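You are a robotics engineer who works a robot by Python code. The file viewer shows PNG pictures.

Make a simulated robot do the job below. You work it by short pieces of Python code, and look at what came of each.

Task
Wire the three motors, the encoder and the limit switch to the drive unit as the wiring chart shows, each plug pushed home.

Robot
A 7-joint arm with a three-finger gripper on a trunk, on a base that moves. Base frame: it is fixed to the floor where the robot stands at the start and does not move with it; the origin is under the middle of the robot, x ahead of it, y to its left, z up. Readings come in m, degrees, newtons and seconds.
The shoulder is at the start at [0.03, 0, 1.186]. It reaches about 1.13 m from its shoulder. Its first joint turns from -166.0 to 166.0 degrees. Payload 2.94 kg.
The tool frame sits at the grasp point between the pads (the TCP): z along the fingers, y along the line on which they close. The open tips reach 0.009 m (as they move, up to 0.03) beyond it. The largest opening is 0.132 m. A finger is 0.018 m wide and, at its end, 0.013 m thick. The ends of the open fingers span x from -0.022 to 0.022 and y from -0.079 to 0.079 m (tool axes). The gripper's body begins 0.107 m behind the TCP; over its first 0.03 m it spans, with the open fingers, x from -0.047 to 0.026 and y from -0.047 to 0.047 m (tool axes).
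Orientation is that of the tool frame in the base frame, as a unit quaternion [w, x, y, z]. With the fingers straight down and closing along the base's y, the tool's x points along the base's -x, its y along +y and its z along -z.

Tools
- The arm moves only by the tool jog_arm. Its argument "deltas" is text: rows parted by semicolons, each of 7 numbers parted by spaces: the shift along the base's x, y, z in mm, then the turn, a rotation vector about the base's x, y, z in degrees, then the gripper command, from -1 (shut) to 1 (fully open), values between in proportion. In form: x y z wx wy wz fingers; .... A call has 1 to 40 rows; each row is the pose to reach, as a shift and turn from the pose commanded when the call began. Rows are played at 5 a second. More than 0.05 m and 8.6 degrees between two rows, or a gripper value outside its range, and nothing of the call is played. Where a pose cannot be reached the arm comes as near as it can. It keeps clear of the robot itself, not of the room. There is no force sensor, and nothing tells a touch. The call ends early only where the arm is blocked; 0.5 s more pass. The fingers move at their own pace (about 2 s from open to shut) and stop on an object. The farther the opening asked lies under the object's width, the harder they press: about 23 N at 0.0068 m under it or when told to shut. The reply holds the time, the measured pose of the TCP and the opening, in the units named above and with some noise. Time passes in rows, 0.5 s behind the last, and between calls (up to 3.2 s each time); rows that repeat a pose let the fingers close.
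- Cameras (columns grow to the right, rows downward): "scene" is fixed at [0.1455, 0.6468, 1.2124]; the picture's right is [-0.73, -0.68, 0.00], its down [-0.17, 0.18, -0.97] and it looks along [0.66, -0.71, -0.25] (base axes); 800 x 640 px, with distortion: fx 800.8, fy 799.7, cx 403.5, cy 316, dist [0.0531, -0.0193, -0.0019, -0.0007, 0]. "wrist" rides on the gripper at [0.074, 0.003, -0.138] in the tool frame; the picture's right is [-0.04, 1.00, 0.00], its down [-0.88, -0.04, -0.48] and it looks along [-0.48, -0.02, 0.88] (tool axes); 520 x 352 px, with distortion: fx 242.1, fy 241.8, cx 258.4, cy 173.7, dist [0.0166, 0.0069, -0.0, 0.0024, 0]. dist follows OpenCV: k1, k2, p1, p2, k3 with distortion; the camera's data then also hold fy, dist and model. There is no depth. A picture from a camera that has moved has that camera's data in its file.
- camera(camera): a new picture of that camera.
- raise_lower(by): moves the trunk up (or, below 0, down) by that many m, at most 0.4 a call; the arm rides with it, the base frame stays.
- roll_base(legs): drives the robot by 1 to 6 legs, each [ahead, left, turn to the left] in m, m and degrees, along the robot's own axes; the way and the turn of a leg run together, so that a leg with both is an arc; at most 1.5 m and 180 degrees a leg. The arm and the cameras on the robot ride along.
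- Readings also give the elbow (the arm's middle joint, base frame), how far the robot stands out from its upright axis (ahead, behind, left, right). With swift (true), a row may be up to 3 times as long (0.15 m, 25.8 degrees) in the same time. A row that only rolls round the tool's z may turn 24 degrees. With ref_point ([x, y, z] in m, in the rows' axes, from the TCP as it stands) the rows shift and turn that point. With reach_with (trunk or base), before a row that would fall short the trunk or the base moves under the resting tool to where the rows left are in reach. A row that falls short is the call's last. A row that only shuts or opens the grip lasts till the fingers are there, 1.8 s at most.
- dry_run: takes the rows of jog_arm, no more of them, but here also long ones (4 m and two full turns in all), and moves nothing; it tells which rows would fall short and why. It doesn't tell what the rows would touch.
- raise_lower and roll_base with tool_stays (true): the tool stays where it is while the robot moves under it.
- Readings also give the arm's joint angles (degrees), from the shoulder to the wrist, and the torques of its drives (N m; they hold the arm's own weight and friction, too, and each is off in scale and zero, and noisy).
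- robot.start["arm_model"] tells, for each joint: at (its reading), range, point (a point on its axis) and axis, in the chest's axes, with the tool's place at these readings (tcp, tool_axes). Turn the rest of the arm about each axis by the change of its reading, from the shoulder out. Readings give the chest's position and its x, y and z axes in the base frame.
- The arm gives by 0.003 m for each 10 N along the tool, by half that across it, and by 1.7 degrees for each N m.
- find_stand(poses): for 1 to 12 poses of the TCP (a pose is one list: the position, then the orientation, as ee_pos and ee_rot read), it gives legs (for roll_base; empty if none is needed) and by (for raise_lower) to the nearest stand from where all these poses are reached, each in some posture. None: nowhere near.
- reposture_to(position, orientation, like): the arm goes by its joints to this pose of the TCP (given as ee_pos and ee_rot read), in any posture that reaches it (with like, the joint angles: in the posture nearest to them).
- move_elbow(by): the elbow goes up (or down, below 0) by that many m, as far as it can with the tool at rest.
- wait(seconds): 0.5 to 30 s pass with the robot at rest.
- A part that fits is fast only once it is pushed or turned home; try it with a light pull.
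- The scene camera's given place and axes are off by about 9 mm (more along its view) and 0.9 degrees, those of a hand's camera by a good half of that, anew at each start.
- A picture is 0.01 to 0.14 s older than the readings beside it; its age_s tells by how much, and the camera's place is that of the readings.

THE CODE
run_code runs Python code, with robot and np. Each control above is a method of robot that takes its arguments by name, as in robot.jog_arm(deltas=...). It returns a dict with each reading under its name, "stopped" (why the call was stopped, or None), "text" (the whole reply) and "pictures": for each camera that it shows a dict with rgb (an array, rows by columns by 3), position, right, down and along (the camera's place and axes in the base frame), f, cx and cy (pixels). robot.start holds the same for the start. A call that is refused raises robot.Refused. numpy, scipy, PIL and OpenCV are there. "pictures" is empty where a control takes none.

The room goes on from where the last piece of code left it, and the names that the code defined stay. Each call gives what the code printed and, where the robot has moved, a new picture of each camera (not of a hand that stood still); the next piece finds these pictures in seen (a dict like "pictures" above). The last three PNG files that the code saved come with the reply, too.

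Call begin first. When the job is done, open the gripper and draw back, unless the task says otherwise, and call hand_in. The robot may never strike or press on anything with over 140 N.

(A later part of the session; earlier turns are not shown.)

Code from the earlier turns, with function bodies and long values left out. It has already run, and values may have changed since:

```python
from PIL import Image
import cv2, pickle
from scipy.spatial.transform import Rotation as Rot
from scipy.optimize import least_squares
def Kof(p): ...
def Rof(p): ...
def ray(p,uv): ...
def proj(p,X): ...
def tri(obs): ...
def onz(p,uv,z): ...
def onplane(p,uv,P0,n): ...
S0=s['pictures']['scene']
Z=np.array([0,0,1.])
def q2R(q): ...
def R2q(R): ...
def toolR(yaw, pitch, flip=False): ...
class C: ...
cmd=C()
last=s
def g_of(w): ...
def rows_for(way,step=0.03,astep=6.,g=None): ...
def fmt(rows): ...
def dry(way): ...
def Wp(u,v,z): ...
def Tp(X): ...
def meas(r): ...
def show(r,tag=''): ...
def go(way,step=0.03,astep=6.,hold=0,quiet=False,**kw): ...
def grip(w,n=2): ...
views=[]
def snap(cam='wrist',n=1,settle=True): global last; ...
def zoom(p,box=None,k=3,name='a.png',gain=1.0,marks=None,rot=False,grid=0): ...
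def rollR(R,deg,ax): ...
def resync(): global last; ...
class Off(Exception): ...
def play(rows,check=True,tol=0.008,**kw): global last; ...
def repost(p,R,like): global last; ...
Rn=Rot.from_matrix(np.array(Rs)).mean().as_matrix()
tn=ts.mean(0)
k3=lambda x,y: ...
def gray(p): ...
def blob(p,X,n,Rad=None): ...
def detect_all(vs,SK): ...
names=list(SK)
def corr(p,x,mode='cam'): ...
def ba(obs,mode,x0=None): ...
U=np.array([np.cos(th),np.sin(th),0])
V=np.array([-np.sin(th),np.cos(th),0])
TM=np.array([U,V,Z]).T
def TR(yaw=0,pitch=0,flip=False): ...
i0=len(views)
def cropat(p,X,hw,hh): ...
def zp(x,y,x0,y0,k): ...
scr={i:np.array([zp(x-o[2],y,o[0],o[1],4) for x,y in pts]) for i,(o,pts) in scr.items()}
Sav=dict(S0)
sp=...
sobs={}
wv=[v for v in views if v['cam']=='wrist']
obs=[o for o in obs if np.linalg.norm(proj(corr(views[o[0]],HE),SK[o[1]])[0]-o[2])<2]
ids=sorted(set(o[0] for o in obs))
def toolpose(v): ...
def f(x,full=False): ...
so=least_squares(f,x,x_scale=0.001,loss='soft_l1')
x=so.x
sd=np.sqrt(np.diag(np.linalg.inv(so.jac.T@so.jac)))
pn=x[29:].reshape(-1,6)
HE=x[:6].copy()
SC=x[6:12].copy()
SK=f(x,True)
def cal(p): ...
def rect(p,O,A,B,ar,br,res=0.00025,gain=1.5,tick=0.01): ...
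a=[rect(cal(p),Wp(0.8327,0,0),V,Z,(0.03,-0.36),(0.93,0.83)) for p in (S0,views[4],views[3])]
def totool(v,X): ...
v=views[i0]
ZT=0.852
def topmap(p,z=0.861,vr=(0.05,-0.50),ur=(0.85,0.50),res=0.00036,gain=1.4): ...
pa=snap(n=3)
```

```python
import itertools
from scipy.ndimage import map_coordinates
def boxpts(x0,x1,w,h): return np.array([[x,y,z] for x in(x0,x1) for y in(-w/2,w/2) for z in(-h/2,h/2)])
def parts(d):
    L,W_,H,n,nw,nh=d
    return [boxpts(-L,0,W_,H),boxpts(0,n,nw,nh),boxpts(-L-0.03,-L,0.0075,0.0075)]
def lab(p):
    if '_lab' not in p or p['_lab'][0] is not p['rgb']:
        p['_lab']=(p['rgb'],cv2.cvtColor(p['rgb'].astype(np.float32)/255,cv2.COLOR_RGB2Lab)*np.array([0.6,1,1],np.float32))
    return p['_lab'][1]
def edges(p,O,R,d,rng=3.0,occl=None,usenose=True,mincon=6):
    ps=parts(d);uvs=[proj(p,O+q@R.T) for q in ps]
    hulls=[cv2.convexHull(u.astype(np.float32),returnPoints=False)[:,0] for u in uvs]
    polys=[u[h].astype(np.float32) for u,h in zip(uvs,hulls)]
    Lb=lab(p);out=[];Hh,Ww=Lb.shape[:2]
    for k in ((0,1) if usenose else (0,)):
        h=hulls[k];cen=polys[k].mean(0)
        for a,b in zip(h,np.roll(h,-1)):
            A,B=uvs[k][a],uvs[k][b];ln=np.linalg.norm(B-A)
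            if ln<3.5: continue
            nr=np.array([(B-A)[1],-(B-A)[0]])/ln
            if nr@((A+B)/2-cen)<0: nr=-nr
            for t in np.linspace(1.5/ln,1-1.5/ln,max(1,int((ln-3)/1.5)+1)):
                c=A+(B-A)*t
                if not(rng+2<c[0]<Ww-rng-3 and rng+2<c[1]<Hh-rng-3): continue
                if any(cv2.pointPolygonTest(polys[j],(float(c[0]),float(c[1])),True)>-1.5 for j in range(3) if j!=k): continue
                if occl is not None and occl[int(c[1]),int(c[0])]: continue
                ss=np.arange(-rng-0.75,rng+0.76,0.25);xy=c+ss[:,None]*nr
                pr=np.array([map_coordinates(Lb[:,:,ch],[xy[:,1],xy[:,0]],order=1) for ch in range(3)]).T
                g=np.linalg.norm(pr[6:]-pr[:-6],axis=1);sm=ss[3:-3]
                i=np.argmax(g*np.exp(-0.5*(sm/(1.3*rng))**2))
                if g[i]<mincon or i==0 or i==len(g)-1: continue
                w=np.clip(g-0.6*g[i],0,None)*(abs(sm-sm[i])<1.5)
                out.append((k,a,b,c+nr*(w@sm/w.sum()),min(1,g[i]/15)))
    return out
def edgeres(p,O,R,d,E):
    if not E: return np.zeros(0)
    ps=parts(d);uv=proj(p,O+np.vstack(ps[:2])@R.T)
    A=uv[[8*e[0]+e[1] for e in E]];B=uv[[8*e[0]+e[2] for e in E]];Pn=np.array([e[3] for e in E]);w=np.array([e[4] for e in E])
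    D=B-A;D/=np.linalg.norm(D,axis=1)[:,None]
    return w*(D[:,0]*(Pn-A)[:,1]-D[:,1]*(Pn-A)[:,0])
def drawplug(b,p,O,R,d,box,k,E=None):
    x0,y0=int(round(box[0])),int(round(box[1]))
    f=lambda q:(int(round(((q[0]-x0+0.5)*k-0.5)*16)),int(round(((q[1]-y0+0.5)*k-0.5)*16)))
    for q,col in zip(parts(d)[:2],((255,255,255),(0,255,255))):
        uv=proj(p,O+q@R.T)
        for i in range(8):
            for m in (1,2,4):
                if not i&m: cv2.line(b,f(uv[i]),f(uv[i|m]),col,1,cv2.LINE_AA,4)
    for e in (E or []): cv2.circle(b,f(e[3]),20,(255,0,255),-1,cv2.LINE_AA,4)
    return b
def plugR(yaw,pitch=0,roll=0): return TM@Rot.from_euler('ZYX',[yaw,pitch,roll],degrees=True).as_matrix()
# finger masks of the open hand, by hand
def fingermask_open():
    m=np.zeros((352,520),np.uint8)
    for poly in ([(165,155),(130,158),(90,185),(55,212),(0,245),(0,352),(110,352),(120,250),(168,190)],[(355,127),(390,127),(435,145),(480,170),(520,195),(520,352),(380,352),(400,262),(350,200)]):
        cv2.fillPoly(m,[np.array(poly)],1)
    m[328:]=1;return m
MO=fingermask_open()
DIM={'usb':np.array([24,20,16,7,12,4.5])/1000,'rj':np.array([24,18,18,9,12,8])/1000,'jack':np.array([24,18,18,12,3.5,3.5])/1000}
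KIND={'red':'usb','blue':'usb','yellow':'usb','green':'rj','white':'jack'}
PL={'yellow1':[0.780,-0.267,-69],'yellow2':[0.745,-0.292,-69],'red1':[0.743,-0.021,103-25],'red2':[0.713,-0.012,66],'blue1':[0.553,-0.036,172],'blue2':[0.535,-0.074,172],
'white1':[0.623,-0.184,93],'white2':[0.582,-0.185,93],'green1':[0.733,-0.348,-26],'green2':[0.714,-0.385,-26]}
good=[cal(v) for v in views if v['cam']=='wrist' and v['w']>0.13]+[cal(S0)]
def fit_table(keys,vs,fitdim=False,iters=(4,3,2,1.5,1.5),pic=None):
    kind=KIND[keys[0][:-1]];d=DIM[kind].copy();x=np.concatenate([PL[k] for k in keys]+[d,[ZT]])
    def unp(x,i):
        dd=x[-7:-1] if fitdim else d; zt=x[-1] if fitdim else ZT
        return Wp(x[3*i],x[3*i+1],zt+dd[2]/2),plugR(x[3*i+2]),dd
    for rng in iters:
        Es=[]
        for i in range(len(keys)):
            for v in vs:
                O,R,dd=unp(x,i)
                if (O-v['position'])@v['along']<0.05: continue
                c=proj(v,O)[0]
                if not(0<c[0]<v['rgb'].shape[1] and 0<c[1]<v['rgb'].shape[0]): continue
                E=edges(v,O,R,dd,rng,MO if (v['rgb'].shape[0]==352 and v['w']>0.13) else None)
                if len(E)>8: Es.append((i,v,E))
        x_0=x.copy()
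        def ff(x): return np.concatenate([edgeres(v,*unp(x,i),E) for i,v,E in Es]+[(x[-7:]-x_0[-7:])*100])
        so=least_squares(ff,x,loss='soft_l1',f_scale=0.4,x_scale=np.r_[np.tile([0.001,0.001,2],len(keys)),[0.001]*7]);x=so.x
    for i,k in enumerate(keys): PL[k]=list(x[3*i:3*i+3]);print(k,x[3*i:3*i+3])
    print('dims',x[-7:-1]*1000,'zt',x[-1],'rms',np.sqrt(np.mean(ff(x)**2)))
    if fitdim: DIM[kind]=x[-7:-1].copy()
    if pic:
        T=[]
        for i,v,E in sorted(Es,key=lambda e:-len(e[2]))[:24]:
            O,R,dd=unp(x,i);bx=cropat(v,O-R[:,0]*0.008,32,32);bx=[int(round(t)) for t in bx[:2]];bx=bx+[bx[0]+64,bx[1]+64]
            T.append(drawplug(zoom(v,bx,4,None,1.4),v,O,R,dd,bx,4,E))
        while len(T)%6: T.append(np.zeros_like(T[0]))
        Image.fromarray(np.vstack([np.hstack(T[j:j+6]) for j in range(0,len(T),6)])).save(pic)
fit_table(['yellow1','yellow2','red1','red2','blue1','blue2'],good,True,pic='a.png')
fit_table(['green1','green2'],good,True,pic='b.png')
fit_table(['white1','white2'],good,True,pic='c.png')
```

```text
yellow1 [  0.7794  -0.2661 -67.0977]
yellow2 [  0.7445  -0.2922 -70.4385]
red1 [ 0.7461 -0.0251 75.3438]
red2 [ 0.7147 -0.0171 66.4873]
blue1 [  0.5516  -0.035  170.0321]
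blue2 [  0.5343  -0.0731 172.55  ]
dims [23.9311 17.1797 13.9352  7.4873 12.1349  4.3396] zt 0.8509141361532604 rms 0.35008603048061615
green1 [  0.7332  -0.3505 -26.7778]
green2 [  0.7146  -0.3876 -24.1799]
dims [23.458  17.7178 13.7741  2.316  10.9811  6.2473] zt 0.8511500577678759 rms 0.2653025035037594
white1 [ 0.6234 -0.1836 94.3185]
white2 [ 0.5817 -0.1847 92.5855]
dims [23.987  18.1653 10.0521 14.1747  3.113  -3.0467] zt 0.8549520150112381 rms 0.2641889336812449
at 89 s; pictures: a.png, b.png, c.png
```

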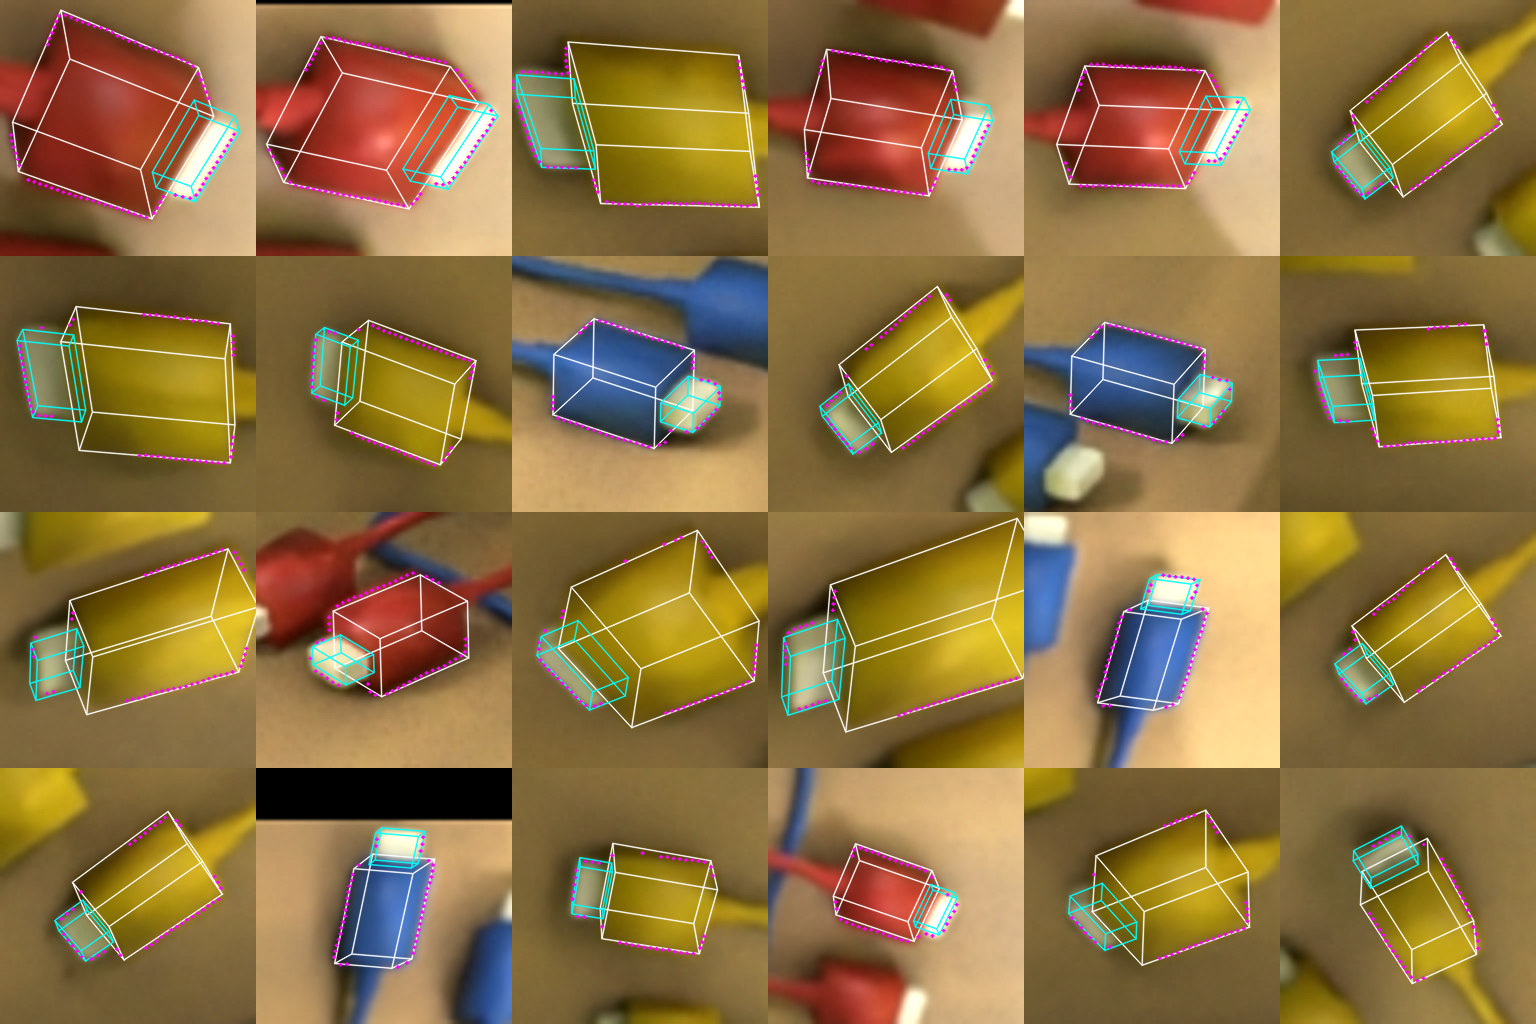

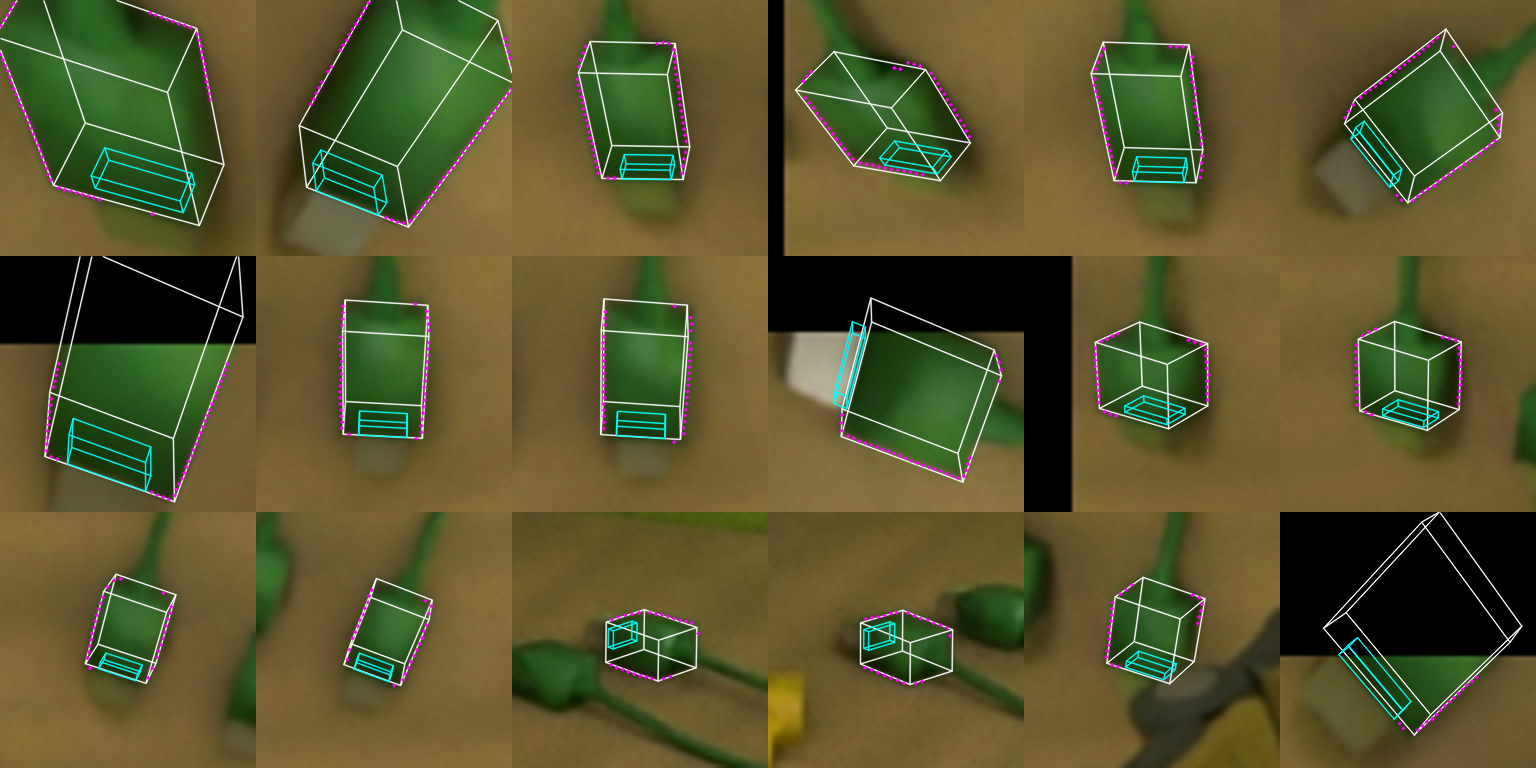

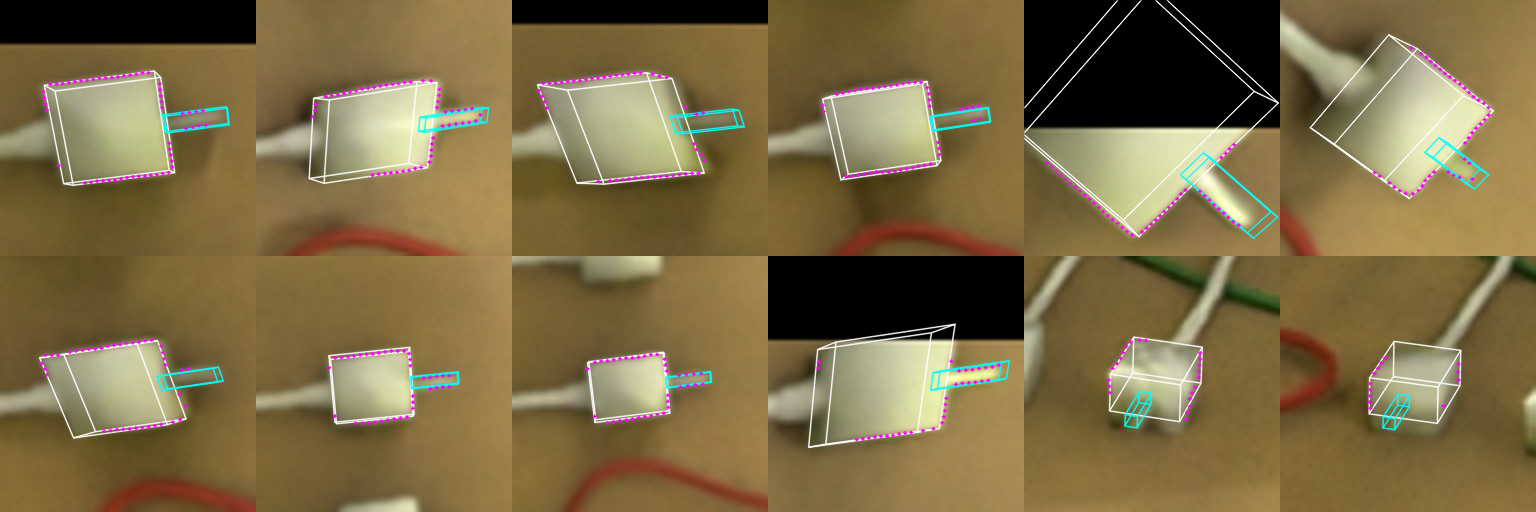

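```python
ZT=0.8513
DIM={'usb':np.array([24,17.6,14,7.5,12,4.5])/1000,'rj':np.array([24,17.6,14,10,11.6,8])/1000,'jack':np.array([24,17.6,14,14,3.3,3.3])/1000}
TIP=0.0288;TH=5.0
def grasp_pose(uvy,back=0.001,clear=0.0012,side=0.0,th=TH):
    u,v,yaw=uvy;R=TR(yaw,th);Rp=plugR(yaw);t=np.radians(th)
    tip=Wp(u,v,ZT+clear+0.022*np.sin(t))-Rp[:,0]*(0.022*np.cos(t)+back)+Rp[:,1]*side
    return tip-R[:,2]*TIP,R
def est(pw):
    p1,R1=toolpose(pw);p2,R2=pw['ee'];return p1*0.8+p2*0.2,R1
def look(n=2,ns=1):
    pw=snap(n=n);ps=snap('scene',n=ns,settle=False) if ns else None
    p,R=toolpose(pw);print('cam-derived TCP',Tp(p),'-cmd',(Tp(p-cmd.p)*1000).round(1),'rot',Tp(np.degrees(Rot.from_matrix(R@cmd.R.T).as_rotvec())).round(2),'w',pw['w'])
    return cal(pw),(cal(ps) if ns else None)
def pair(pw,ps,O,R=None,d=None,name='a.png',hw=50,hs=50,k=7,gain=1.6,Ew=None,Es=None):
    out=[]
    for v,h,E in ((pw,hw,Ew),(ps,hs,Es)):
        c=np.round(proj(v,O)[0]).astype(int);bx=(c[0]-h,c[1]-h,c[0]+h,c[1]+h)
        b=zoom(v,bx,k,None,gain,grid=10)
        if R is not None: drawplug(b,v,O,R,d,bx,k,E)
        out.append(b)
    hh=max(o.shape[0] for o in out)
    im=np.hstack([np.pad(o,((0,hh-o.shape[0]),(0,0),(0,0))) for o in out])
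    if name: Image.fromarray(im).save(name)
    return im
def tablepose(key):
    u,v,yaw=PL[key];d=DIM[KIND[key[:-1]]];return Wp(u,v,ZT+d[2]/2),plugR(yaw),d
key='yellow1';p,R=grasp_pose(PL[key])
r=go([(p+Z*0.10,R,g_of(0.03)),(p+Z*0.022,R)],hold=4)
pw,ps=look();pair(pw,ps,*tablepose(key))
```

```text
t 93.1 T [ 0.7691 -0.2424  0.9042] err mm [-0.4  0.3 -0.9] rot err [-0.08 -0.04  0.08] w 0.0296 q [8.5, 24.0, 27.7, 93.6, -8.1, 31.9, 64.4] stop None
cam-derived TCP [ 0.767  -0.2442  0.9027] -cmd [-2.5 -1.5 -2.4] rot [-0.03 -0.1   0.27] w 0.0296
at 94 s; pictures: scene, wrist, a.png
```

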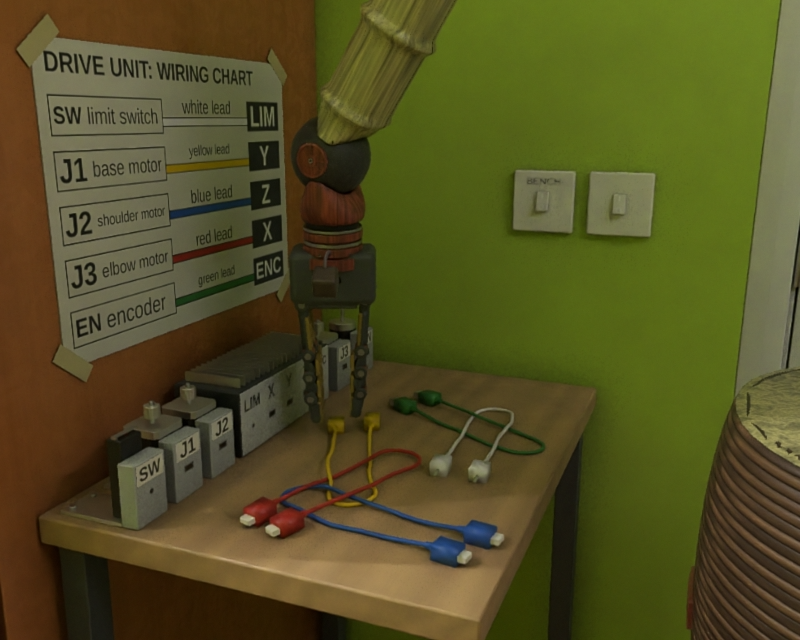

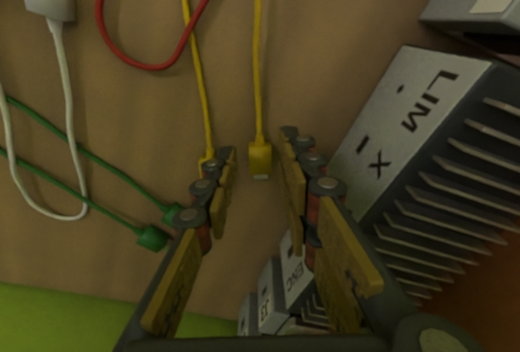

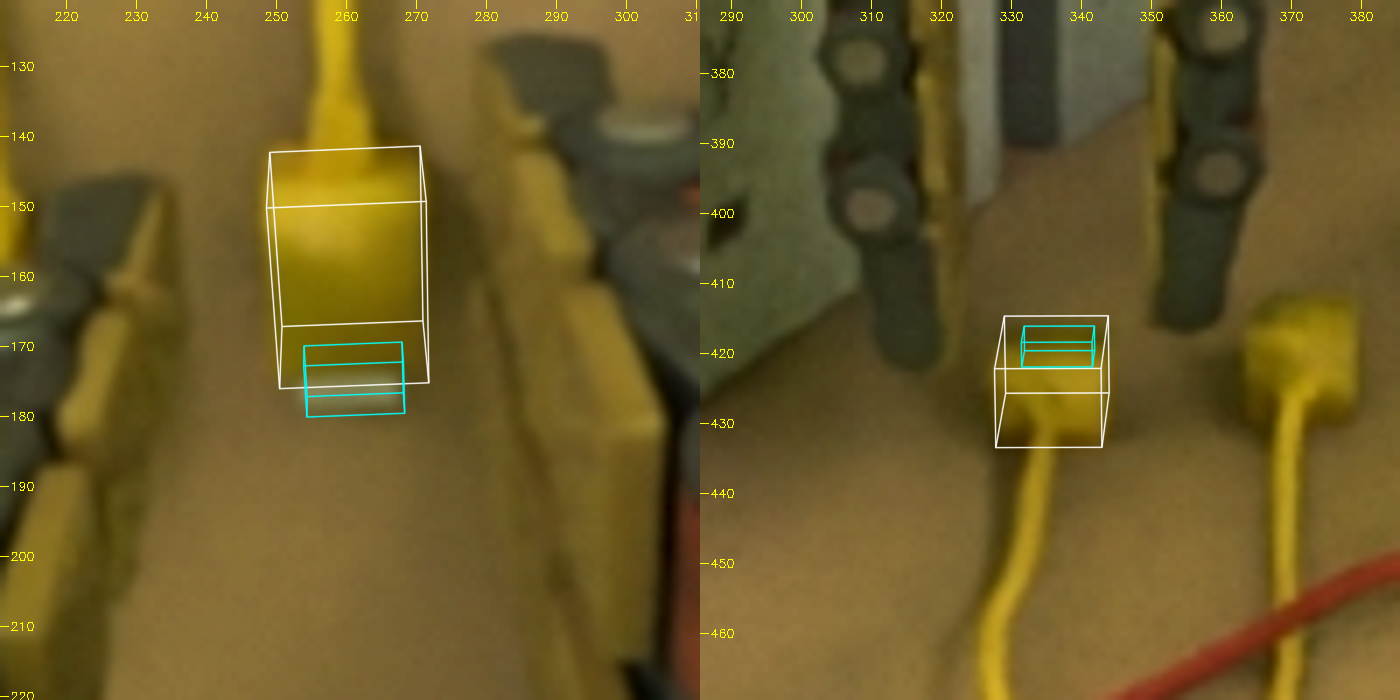

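```python
tn0=np.array([0.074,0.003,-0.138])
for v in views:
    if v['cam']!='wrist': continue
    R=Rof(v)@Rn.T;p=np.array(v['position'])-R@tn0
    dd=(v['ee'][0]-p)*1000
    print(v['id'],Tp(p).round(3),'ee-cam T',Tp(dd).round(1),'tool',(dd@R).round(1),'rot',Tp(np.degrees(Rot.from_matrix(v['ee'][1]@R.T).as_rotvec())).round(2))
for i in range(6):
    r=robot.wait(seconds=2);p_=robot.camera(camera='wrist')['pictures']['wrist'];print(r['time_s'],Tp(r['ee_pos']),r['ee_rot'],Tp(p_['position']),r['joint angles'])
```

```text
0 [ 0.675 -0.159  0.98 ] ee-cam T [2.3 0.5 0.8] tool [-2.3  0.5 -0.8] rot [-0.13 -0.13  0.23]
1 [ 0.672 -0.308  0.98 ] ee-cam T [ 1.5 -0.7  0.5] tool [-1.5 -0.6 -0.5] rot [-0.04  0.14 -0.06]
2 [ 0.677 -0.059  0.98 ] ee-cam T [ 1.1 -0.7  0.9] tool [-1.1 -0.7 -0.9] rot [-0.    0.16 -0.05]
3 [ 0.756 -0.06   0.929] ee-cam T [1.8 0.  1.9] tool [-2.5  0.  -0.8] rot [-0.02  0.09  0.09]
4 [ 0.773 -0.24   0.921] ee-cam T [ 1.8 -0.2  1.3] tool [-2.2 -0.2 -0. ] rot [-0.06  0.12 -0.1 ]
5 [ 0.772 -0.38   0.919] ee-cam T [ 1.9 -2.7  0.5] tool [-1.8 -2.7  0.7] rot [ 0.09 -0.07  0.05]
6 [ 0.737 -0.339  0.96 ] ee-cam T [ 1.6 -1.2  0.5] tool [-1.9 -0.6  0.3] rot [-0.01  0.    0.11]
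7 [ 0.736 -0.339  0.96 ] ee-cam T [ 0.7 -1.8 -0.1] tool [-1.1 -1.4  0.6] rot [-0.12  0.02 -0.09]
8 [ 0.737 -0.289  0.959] ee-cam T [ 1.6 -0.7  0.7] tool [-1.1 -1.4 -0.5] rot [0.04 0.02 0.1 ]
9 [ 0.735 -0.289  0.959] ee-cam T [ 0.8 -1.2  2.2] tool [ 0.3 -0.9 -2.5] rot [0.07 0.01 0.05]
10 [ 0.746 -0.159  0.939] ee-cam T [ 2.  -0.2  0.7] tool [-0.7 -2.  -0. ] rot [ 0.15  0.06 -0.06]
11 [ 0.738 -0.088  0.958] ee-cam T [2.8 0.5 2.4] tool [-1.  -2.6 -2.4] rot [ 0.02  0.05 -0.01]
12 [ 0.738 -0.119  0.948] ee-cam T [ 1.6 -0.9  2.2] tool [-2.5 -0.7 -1.2] rot [ 0.13 -0.02 -0.01]
13 [ 0.737 -0.219  0.95 ] ee-cam T [ 1.4 -0.6  0.4] tool [-1.1 -1.2 -0.1] rot [-0.07 -0.   -0.14]
14 [ 0.738 -0.219  0.948] ee-cam T [1.1 0.4 1.7] tool [-1.5 -0.7 -1.2] rot [ 0.03 -0.03  0.05]
15 [ 0.786 -0.191  0.919] ee-cam T [ 0.4 -0.5  0.3] tool [-0.1 -0.6 -0.3] rot [ 0.08  0.02 -0.06]
17 [0.58  0.05  0.999] ee-cam T [ 1.  -2.1  0.7] tool [-1.8 -1.5 -0.7] rot [-0.12 -0.04  0.08]
19 [0.579 0.05  0.999] ee-cam T [ 1.9 -1.5  0.4] tool [ 0.5 -2.4 -0.4] rot [-0.1   0.02  0.11]
21 [ 0.698 -0.051  0.93 ] ee-cam T [ 2.2 -0.2  0.9] tool [-2.2 -0.2 -0.9] rot [ 0.06 -0.03  0.06]
23 [ 0.697 -0.35   0.929] ee-cam T [ 1.4 -0.2  0.5] tool [-1.4 -0.2 -0.5] rot [-0.03 -0.04 -0.01]
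25 [ 0.758 -0.199  1.08 ] ee-cam T [ 1.8 -0.3  1. ] tool [-1.4 -1.2 -1. ] rot [-0.17 -0.06 -0.14]
26 [ 0.66  -0.199  1.039] ee-cam T [ 0.6 -0.9 -0.2] tool [-0.6 -0.9  0.2] rot [ 0.05 -0.06  0.08]
27 [ 0.767 -0.243  0.902] ee-cam T [1.5 0.3 2.3] tool [-0.5  1.5 -2.3] rot [-0.05  0.06 -0.2 ]
95.6 [ 0.7689 -0.2423  0.9043] [0.041, 0.384, 0.922, -0.017] [ 0.7362 -0.1625  1.0329] [8.5, 24.0, 27.7, 93.6, -8.1, 31.9, 64.4]
97.6 [ 0.7689 -0.2424  0.9043] [0.041, 0.384, 0.922, -0.017] [ 0.7362 -0.1625  1.033 ] [8.5, 24.0, 27.7, 93.6, -8.1, 31.9, 64.4]
99.6 [ 0.7689 -0.2423  0.9043] [0.041, 0.384, 0.922, -0.017] [ 0.7362 -0.1625  1.033 ] [8.5, 24.0, 27.7, 93.6, -8.1, 31.9, 64.4]
101.6 [ 0.7689 -0.2424  0.9044] [0.041, 0.384, 0.922, -0.017] [ 0.7362 -0.1625  1.033 ] [8.5, 24.0, 27.7, 93.6, -8.1, 31.9, 64.4]
103.6 [ 0.7689 -0.2423  0.9043] [0.041, 0.384, 0.922, -0.017] [ 0.7362 -0.1625  1.033 ] [8.5, 24.0, 27.7, 93.6, -8.1, 31.9, 64.4]
105.6 [ 0.7688 -0.2423  0.9043] [0.041, 0.384, 0.922, -0.017] [ 0.7361 -0.1625  1.0329] [8.5, 24.0, 27.7, 93.6, -8.1, 31.9, 64.4]
at 106 s; pictures: scene, wrist
```

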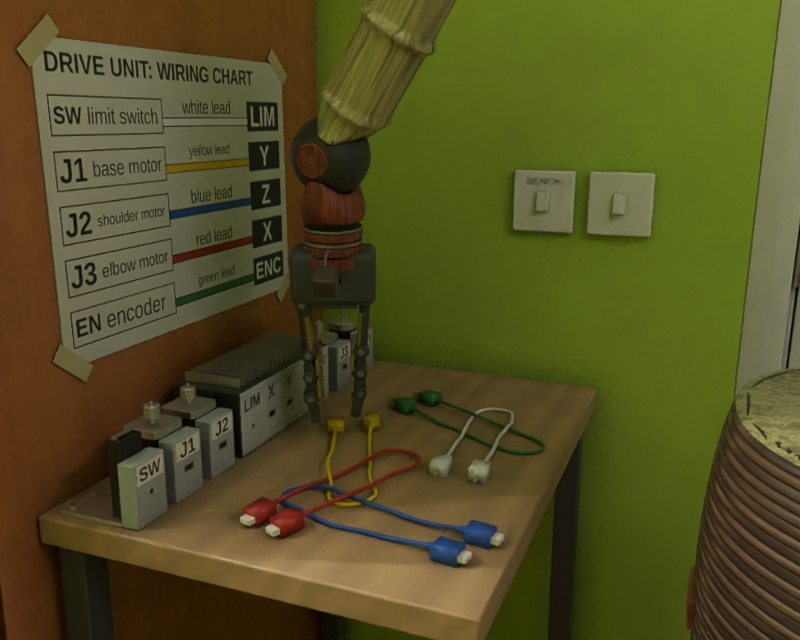

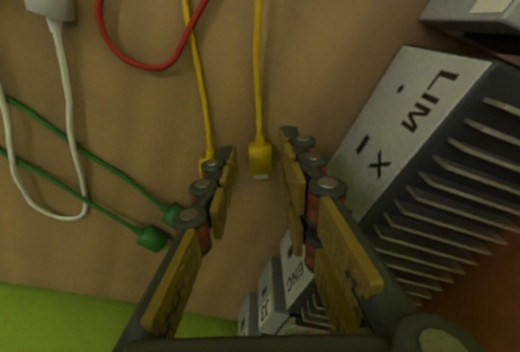

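```python
tn=tn0.copy()
wv=[v for v in views if v['cam']=='wrist']
BIAS=np.mean([v['ee'][0]-toolpose(v)[0] for v in wv],0);print(Tp(BIAS))
def fused(v):
    p1,R1=toolpose(v);p2,R2=v['ee']
    R=Rot.from_rotvec(0.25*Rot.from_matrix(R2@R1.T).as_rotvec()).as_matrix()@R1
    return 0.6*p1+0.4*(p2-BIAS),R
def camat(v,p,R,he=None):
    he=HE if he is None else he
    q=dict(v);R0=R@Rn;Rc=R0@Rot.from_rotvec(he[:3]).as_matrix()
    q['position']=p+R@tn+R0@he[3:6];q['right'],q['down'],q['along']=Rc.T;q['tool']=(p,R);return q
FU={v['id']:fused(v) for v in wv}
def f2(x,full=False):
    he,sc,sp_,pl=x[:6],x[6:12],x[12:16],x[16:19]; vs=x[19:29]; pn=x[29:].reshape(-1,6)
    P={n:Wp(pl[0]+pl[1]*(vs[i]+0.24),vs[i],pl[2]) for i,n in enumerate(names)}
    if full: return P
    tp={i:(FU[i][0]+pn[k,3:],Rot.from_rotvec(pn[k,:3]).as_matrix()@FU[i][1]) for k,i in enumerate(ids)}
    cs={i:camat(views[i],*tp[i],he) for i in ids}
    r=[(proj(cs[i],P[n])[0]-uv)/0.15 for i,n,uv,_ in obs]
    Sc=corr(S0,sc)
    r+=[(proj(Sc,P[n])[0]-uv)/0.15 for n,uv in sobs.items()]
    a,b,z1,z2=sp_;T=np.array([[-a,b,z1],[a,b,z1],[-a,b,z2],[a,b,z2]])
    for i,uv in scr.items():
        p1,R1=tp.get(i+1,FU[i+1]); r.append(((proj(Sc,p1+T@R1.T)-uv)/0.5).ravel())
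    r.append((pn/np.array([0.001]*3+[0.0004]*3)).ravel())
    r.append(he/np.array([0.006]*3+[0.003]*3));r.append(sc/np.array([0.01]*3+[0.008]*3))
    return np.concatenate(r)
x=np.r_[HE,SC,[0.017,0.047,-0.16,-0.12],[0.8324,0,0.880],[Tp(SK[n])[1] for n in names],np.zeros(6*len(ids))]
so=least_squares(f2,x,x_scale=0.001,loss='soft_l1');x=so.x;sd=np.sqrt(np.diag(np.linalg.inv(so.jac.T@so.jac)))
print('rms',np.sqrt(np.mean(f2(x)**2)))
print('HE',np.degrees(x[:3]),x[3:6]*1000,np.degrees(sd[:3]),sd[3:6]*1000);print('SC',np.degrees(x[6:9]),x[9:12]*1000,sd[9:12]*1000);print(x[12:16],x[16:19],sd[16:19],x[19:29])
pn=x[29:].reshape(-1,6);print(np.degrees(pn[:,:3].std(0)),pn[:,3:].std(0)*1000)
HE=x[:6].copy();SC=x[6:12].copy();SK=f2(x,True)
for k,i in enumerate(ids): FU[i]=(FU[i][0]+pn[k,3:],Rot.from_rotvec(pn[k,:3]).as_matrix()@FU[i][1])
def cal(p):
    if p['rgb'].shape[0]==640: return corr(p,SC)
    return camat(p,*(FU[p['id']] if p['id'] in FU else fused(p)))
good=[cal(v) for v in views if v['cam']=='wrist' and v['w']>0.13]+[cal(S0)]
DIM0={k:v.copy() for k,v in DIM.items()}
fit_table(['yellow1','yellow2','red1','red2','blue1','blue2'],good,True,iters=(2,1.5,1.5))
```

```text
[ 0.0015 -0.0007  0.001 ]
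rms 0.7374132354761672
HE [ 0.3418 -0.0562  0.2573] [0.9797 0.5319 1.7259] [0.0483 0.0406 0.0442] [0.2868 0.4621 0.4223]
SC [ 0.0953 -0.657  -0.5501] [ 2.7377 -3.0155  6.9822] [0.7365 1.3367 1.2633]
[ 0.0169  0.0458 -0.1622 -0.1222] [ 0.8324 -0.0002  0.8801] [0.0003 0.001  0.0006] [-0.4734 -0.3985 -0.3287 -0.2887 -0.2487 -0.2087 -0.1687 -0.1107 -0.0539  0.0009]
[0.0225 0.0182 0.0184] [0.4709 0.3384 0.3632]
yellow1 [  0.7789  -0.2661 -67.5937]
yellow2 [  0.7439  -0.292  -70.7895]
red1 [ 0.7462 -0.0248 75.4282]
red2 [ 0.715  -0.0169 66.5069]
blue1 [  0.5506  -0.0351 169.9164]
blue2 [  0.5334  -0.073  172.7127]
dims [23.893  17.232  13.8035  7.4046 11.7385  4.7186] zt 0.8509601748800382 rms 0.2897634674439567
at 106 s; pictures: none, as the robot has not moved
```

```python
DIM={k:v.copy() for k,v in DIM0.items()};ZT=0.851
def look(n=2,ns=1,rebase=True):
    pw=snap(n=n);ps=snap('scene',n=ns,settle=False) if ns else None
    p,R=fused(pw);print('TCP',Tp(p),'-cmd',(Tp(p-cmd.p)*1000).round(1),'rot',Tp(np.degrees(Rot.from_matrix(R@cmd.R.T).as_rotvec())).round(2),'w',pw['w'])
    if rebase: cmd.p,cmd.R=p,R
    return cal(pw),(cal(ps) if ns else None)
pw,ps=look()
p,R=grasp_pose(PL[key])
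r=go([(p+Z*0.008,R),(p,R,None,0.003)],hold=2)
pw,ps=look();print('target',Tp(p));pair(pw,ps,*tablepose(key))
```

```text
TCP [ 0.7674 -0.2422  0.9025] -cmd [-2.1  0.5 -2.6] rot [-0.04 -0.09  0.23] w 0.0296
 t 107.7 T [ 0.771  -0.2438  0.8849] err mm [ 1.8 -1.2  2.1] rot err [-0.15  0.   -0.3 ] w 0.0296 q [8.5, 26.0, 28.4, 92.4, -8.5, 30.6, 65.9] stop None
TCP [ 0.7696 -0.2428  0.8843] -cmd [ 0.4 -0.2  1.5] rot [-0.07  0.01 -0.31] w 0.0296
target [ 0.7692 -0.2426  0.8828]
at 108 s; pictures: scene, wrist, a.png
```

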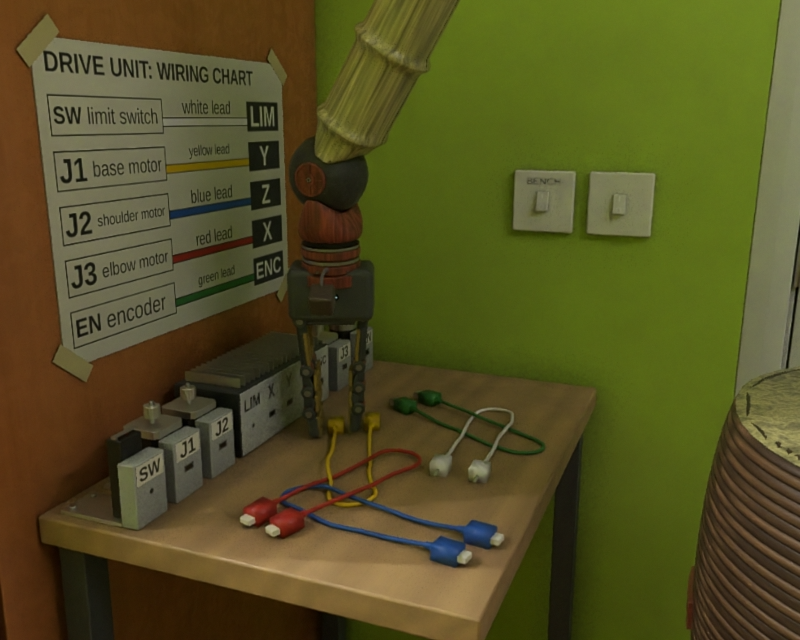

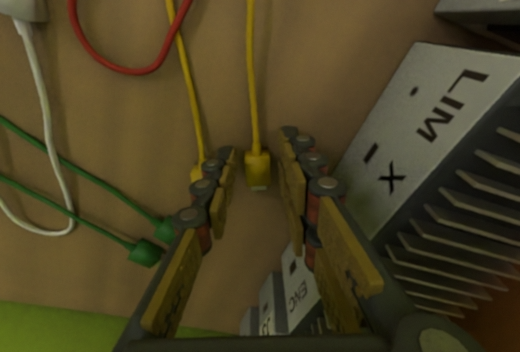

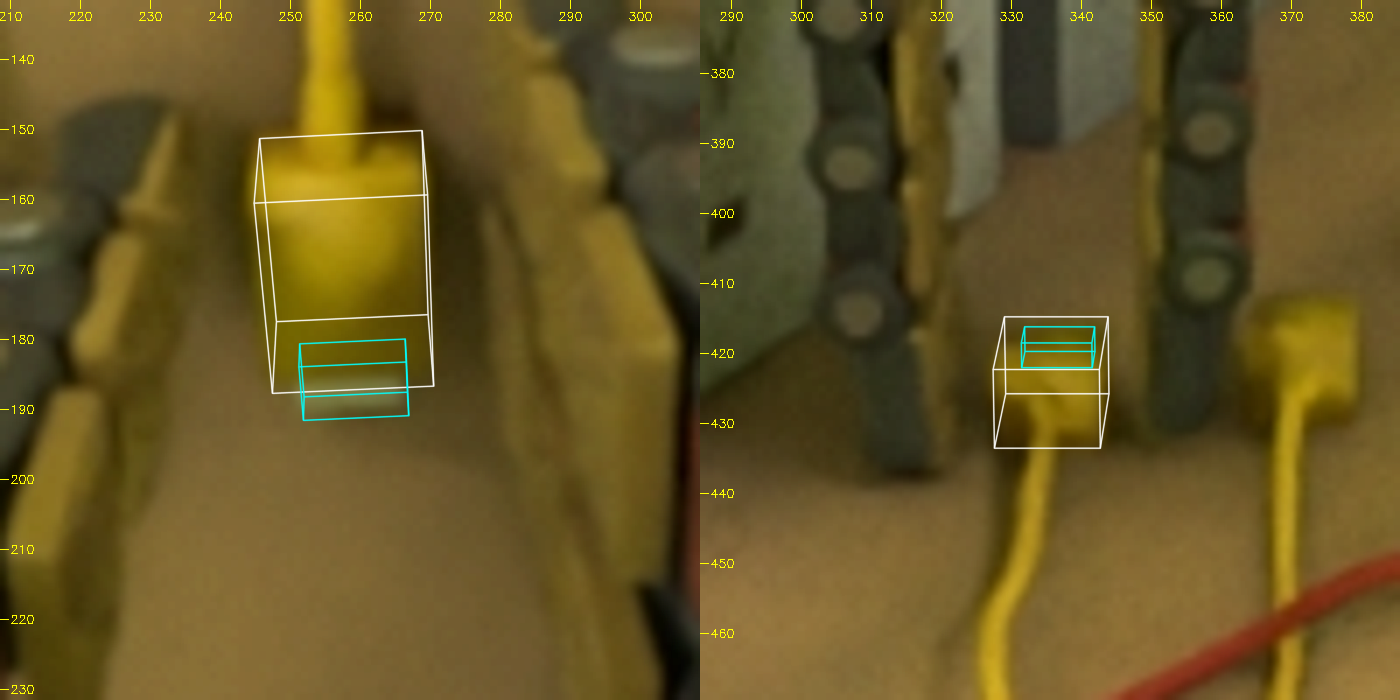

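```python
print(last['joint torques'])
r=go([(p,R)],hold=2);print(last['joint torques'])
pw2,ps2=look();pair(pw2,ps2,*tablepose(key))
```

```text
[0.09, -28.49, -23.32, -9.98, -0.1, -0.2, 0.17]
 t 108.9 T [ 0.771  -0.2449  0.8832] err mm [ 1.7 -2.3  0.4] rot err [-0.15  0.   -0.3 ] w 0.0296 q [8.4, 26.0, 28.5, 92.5, -8.6, 30.4, 66.0] stop None
[-0.09, -27.83, -23.7, -9.7, 0.05, -0.1, 0.17]
TCP [ 0.7703 -0.2442  0.8829] -cmd [ 1.1 -1.6  0.1] rot [-0.05 -0.02 -0.25] w 0.0296
at 109 s; pictures: scene, wrist, a.png
```

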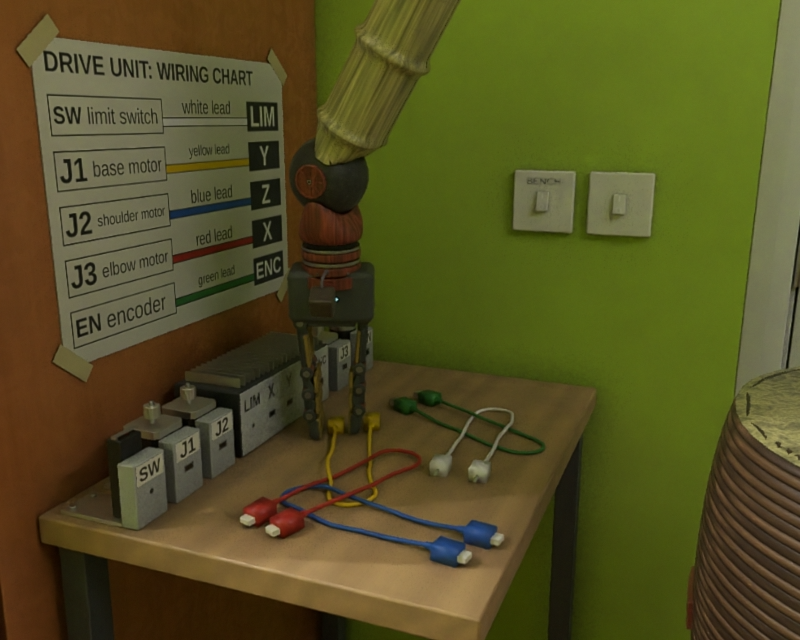

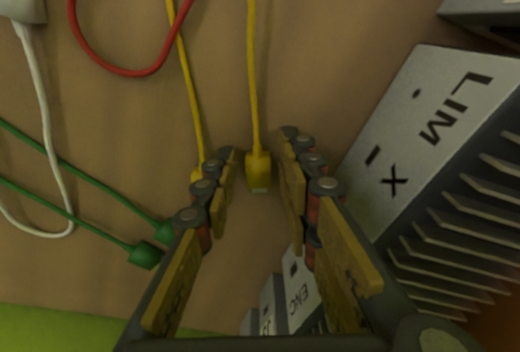

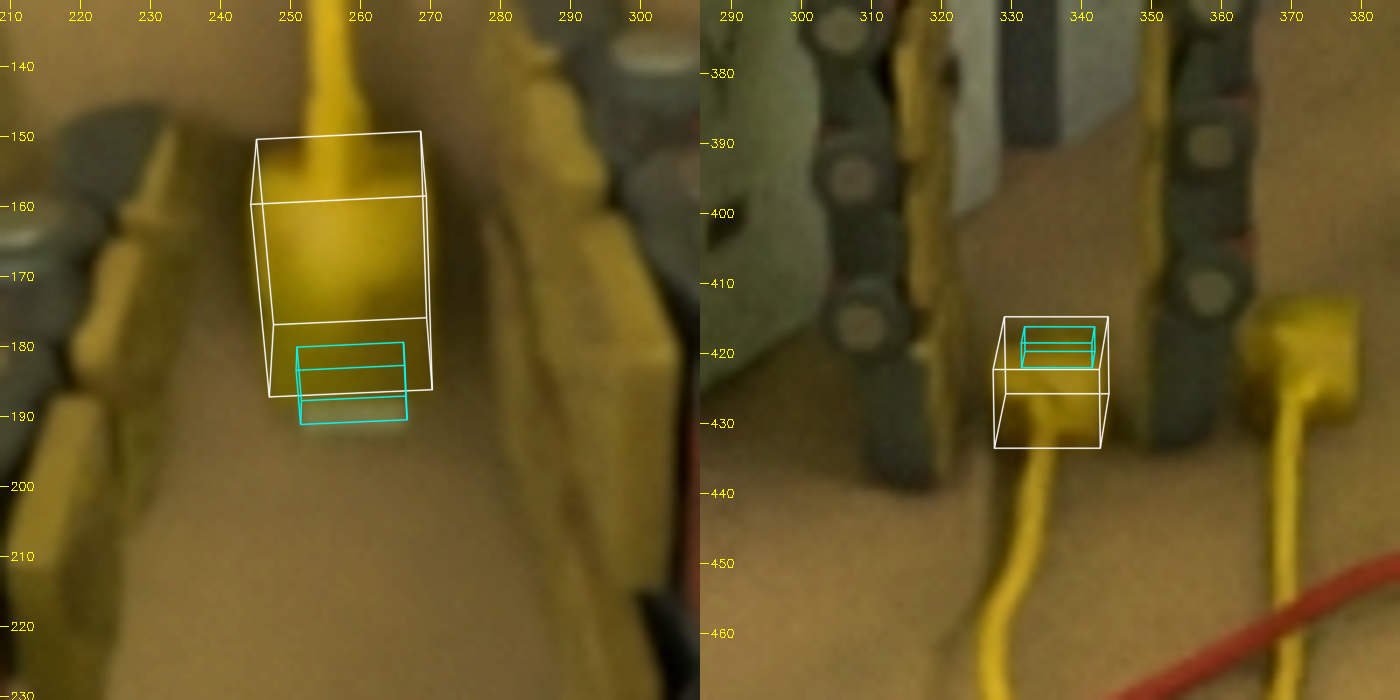

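```python
grip(0.0145,n=5);pw3,ps3=look(rebase=False);pair(pw3,ps3,*tablepose(key),name='a.png')
grip(0.0,n=5);pw4,ps4=look(rebase=False);pair(pw4,ps4,*tablepose(key),name='b.png')
```

```text
grip t 111.2 T [ 0.7712 -0.2451  0.8835] err mm [ 0.9 -1.   0.6] rot err [-0.19  0.13  0.56] w 0.0178 q [8.4, 26.1, 28.4, 92.4, -8.6, 30.5, 65.5] stop None
TCP [ 0.7703 -0.2439  0.8833] -cmd [-0.   0.2  0.3] rot [-0.06  0.06  0.54] w 0.0178
grip t 113.3 T [ 0.7712 -0.2448  0.8837] err mm [ 0.9 -0.7  0.8] rot err [0.38 0.37 0.45] w 0.0178 q [8.6, 26.2, 28.3, 92.3, -7.9, 30.9, 64.7] stop None
TCP [ 0.769  -0.2439  0.8835] -cmd [-1.3  0.2  0.6] rot [0.26 0.29 0.46] w 0.0178
at 114 s; pictures: scene, wrist, a.png, b.png
```

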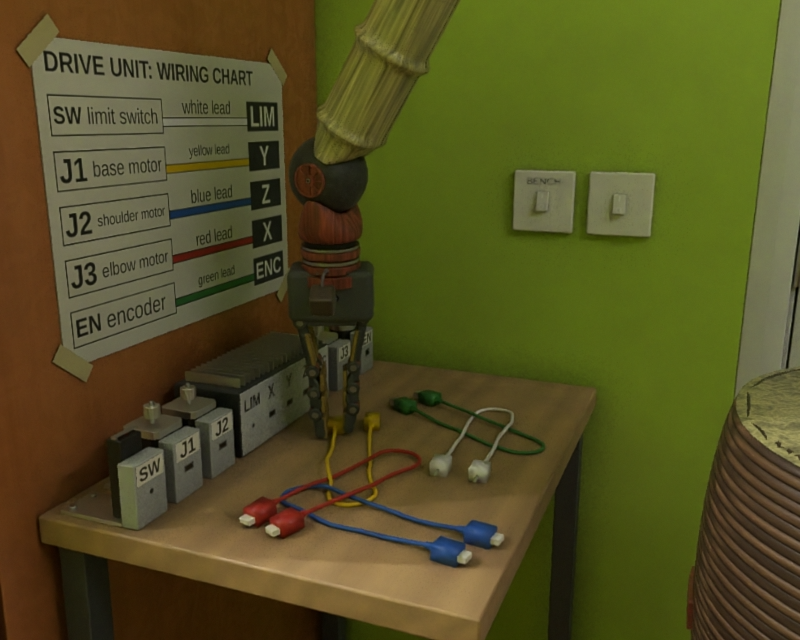

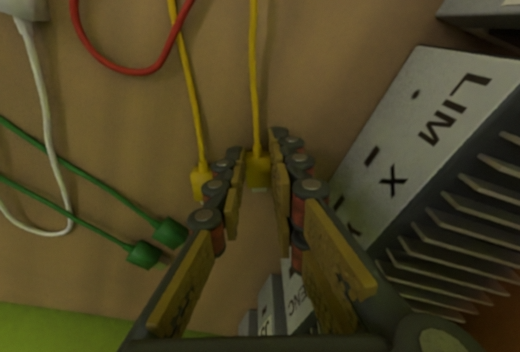

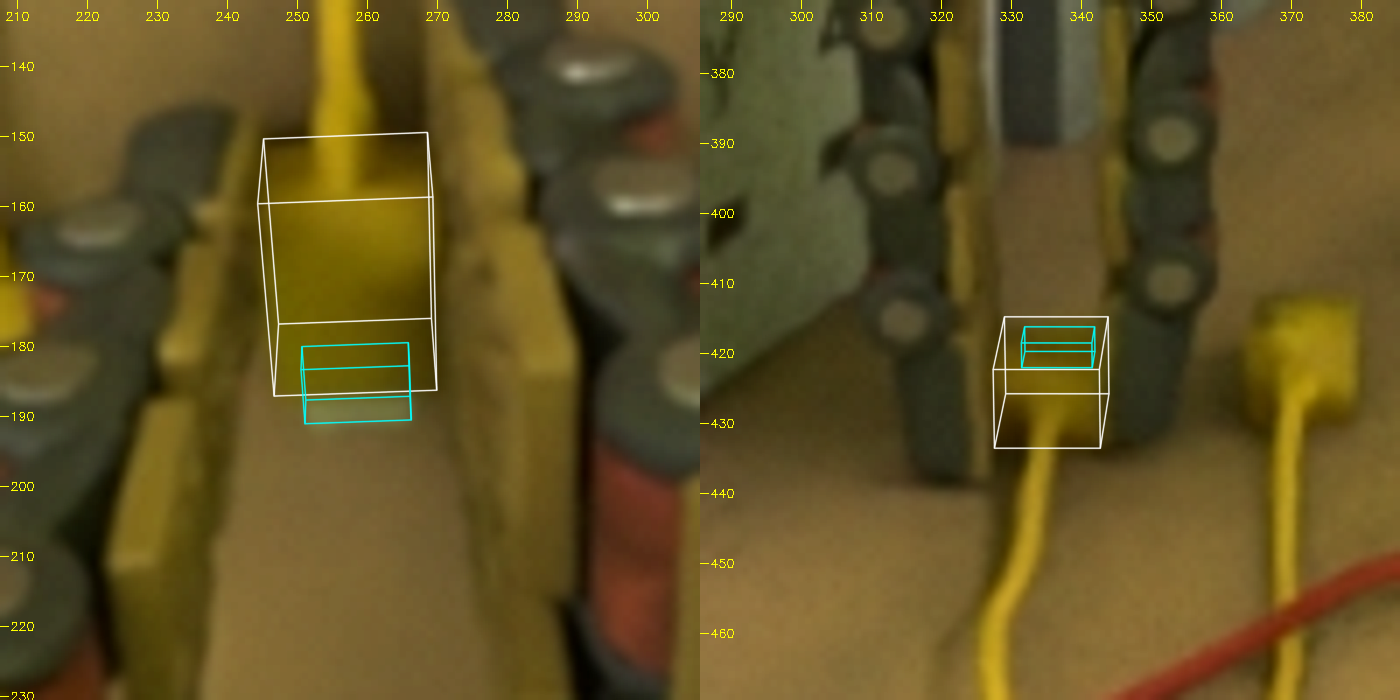

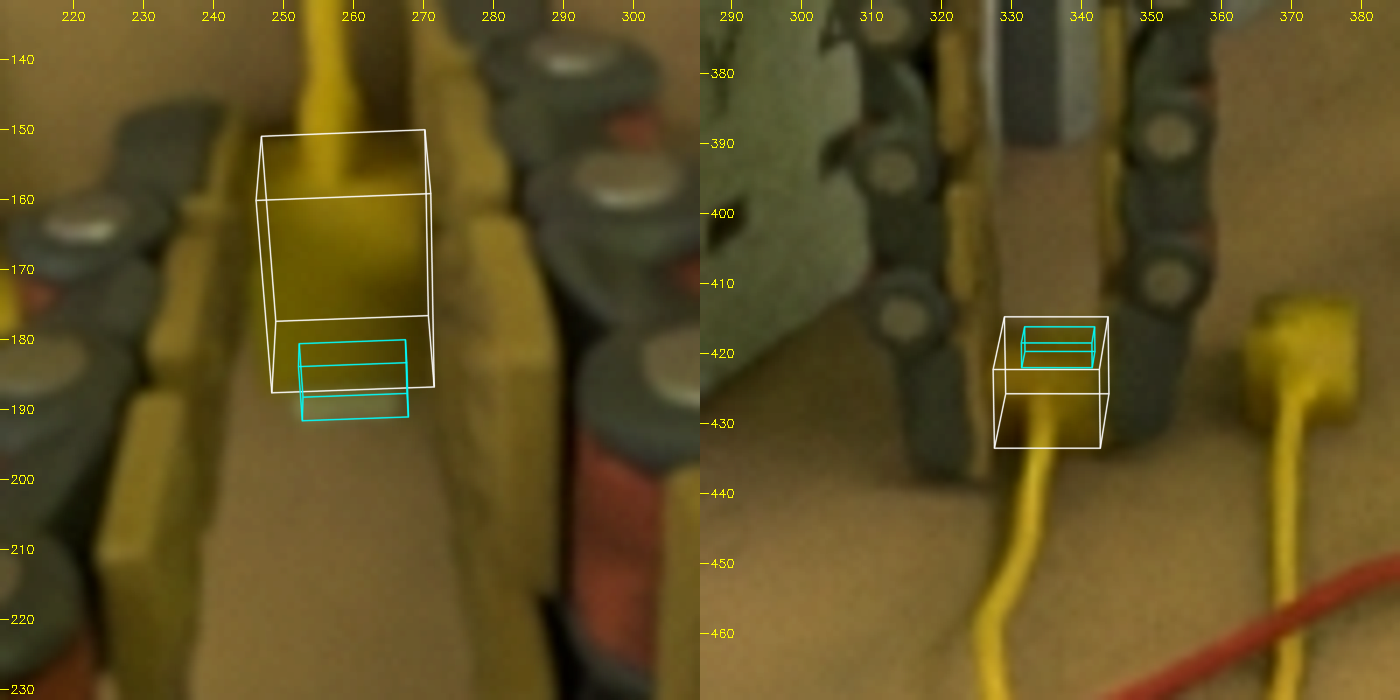

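```python
def inhand_from_table(key,pws):
    O,Rp,d=tablepose(key)
    Os=[(O-q['tool'][0])@q['tool'][1] for q in pws];Rr=Rot.from_matrix([q['tool'][1].T@Rp for q in pws]).mean().as_matrix()
    print(np.array(Os)*1000)
    return np.mean(Os,0),Rr,d
H=C();H.O,H.R,H.d=inhand_from_table(key,[pw2,pw3,pw4]);H.key=key
def tool_for(O,Rp):
    R=Rp@H.R.T;return O-R@H.O,R
def plug_now(pw):
    p,R=pw['tool'];return p+R@H.O,R@H.R
def sock_pose(n,gap,dv=0,dz=0,yaw=0,pitch=0,roll=0):
    # gap: from the nose tip to the face
    return tool_for(SK[n]-U*(gap+H.d[3])+V*dv+Z*dz,plugR(yaw,pitch,roll))
r=go([(cmd.p+Z*0.035,cmd.R,None,0.012)],hold=1)
pw,ps=look();pair(pw,ps,*plug_now(pw),H.d,name='a.png')
way=[tool_for(Wp(0.79,-0.19,0.90),plugR(-45)),tool_for(Wp(0.80,-0.11,0.90),plugR(-15)),sock_pose('J1',0.022,dz=0.012),sock_pose('J1',0.018)]
r=go(way,step=0.02,hold=2)
pw,ps=look();pair(pw,ps,*plug_now(pw),H.d,name='b.png')
```

```text
[[-21.2928  -0.2861  26.9286]
 [-21.4838  -0.5369  27.3059]
 [-22.1232   0.6982  27.4126]]
 t 115.0 T [ 0.7721 -0.2432  0.9194] err mm [1.8 0.9 1.5] rot err [0.38 0.37 0.45] w 0.0178 q [8.6, 23.3, 27.0, 93.3, -7.1, 34.1, 63.8] stop None
TCP [ 0.7708 -0.2427  0.918 ] -cmd [0.5 1.4 0. ] rot [0.4  0.35 0.52] w 0.0178
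 t 118.8 T [ 0.7827 -0.0535  0.9084] err mm [-0.3  0.4  3.1] rot err [ 0.4  -0.13 -0.4 ] w 0.0178 q [-8.4, 23.5, 27.7, 94.1, -0.8, 29.3, 8.6] stop None
TCP [ 0.7816 -0.0534  0.9062] -cmd [-1.4  0.5  0.9] rot [ 0.36 -0.13 -0.36] w 0.0178
at 119 s; pictures: scene, wrist, a.png, b.png
```

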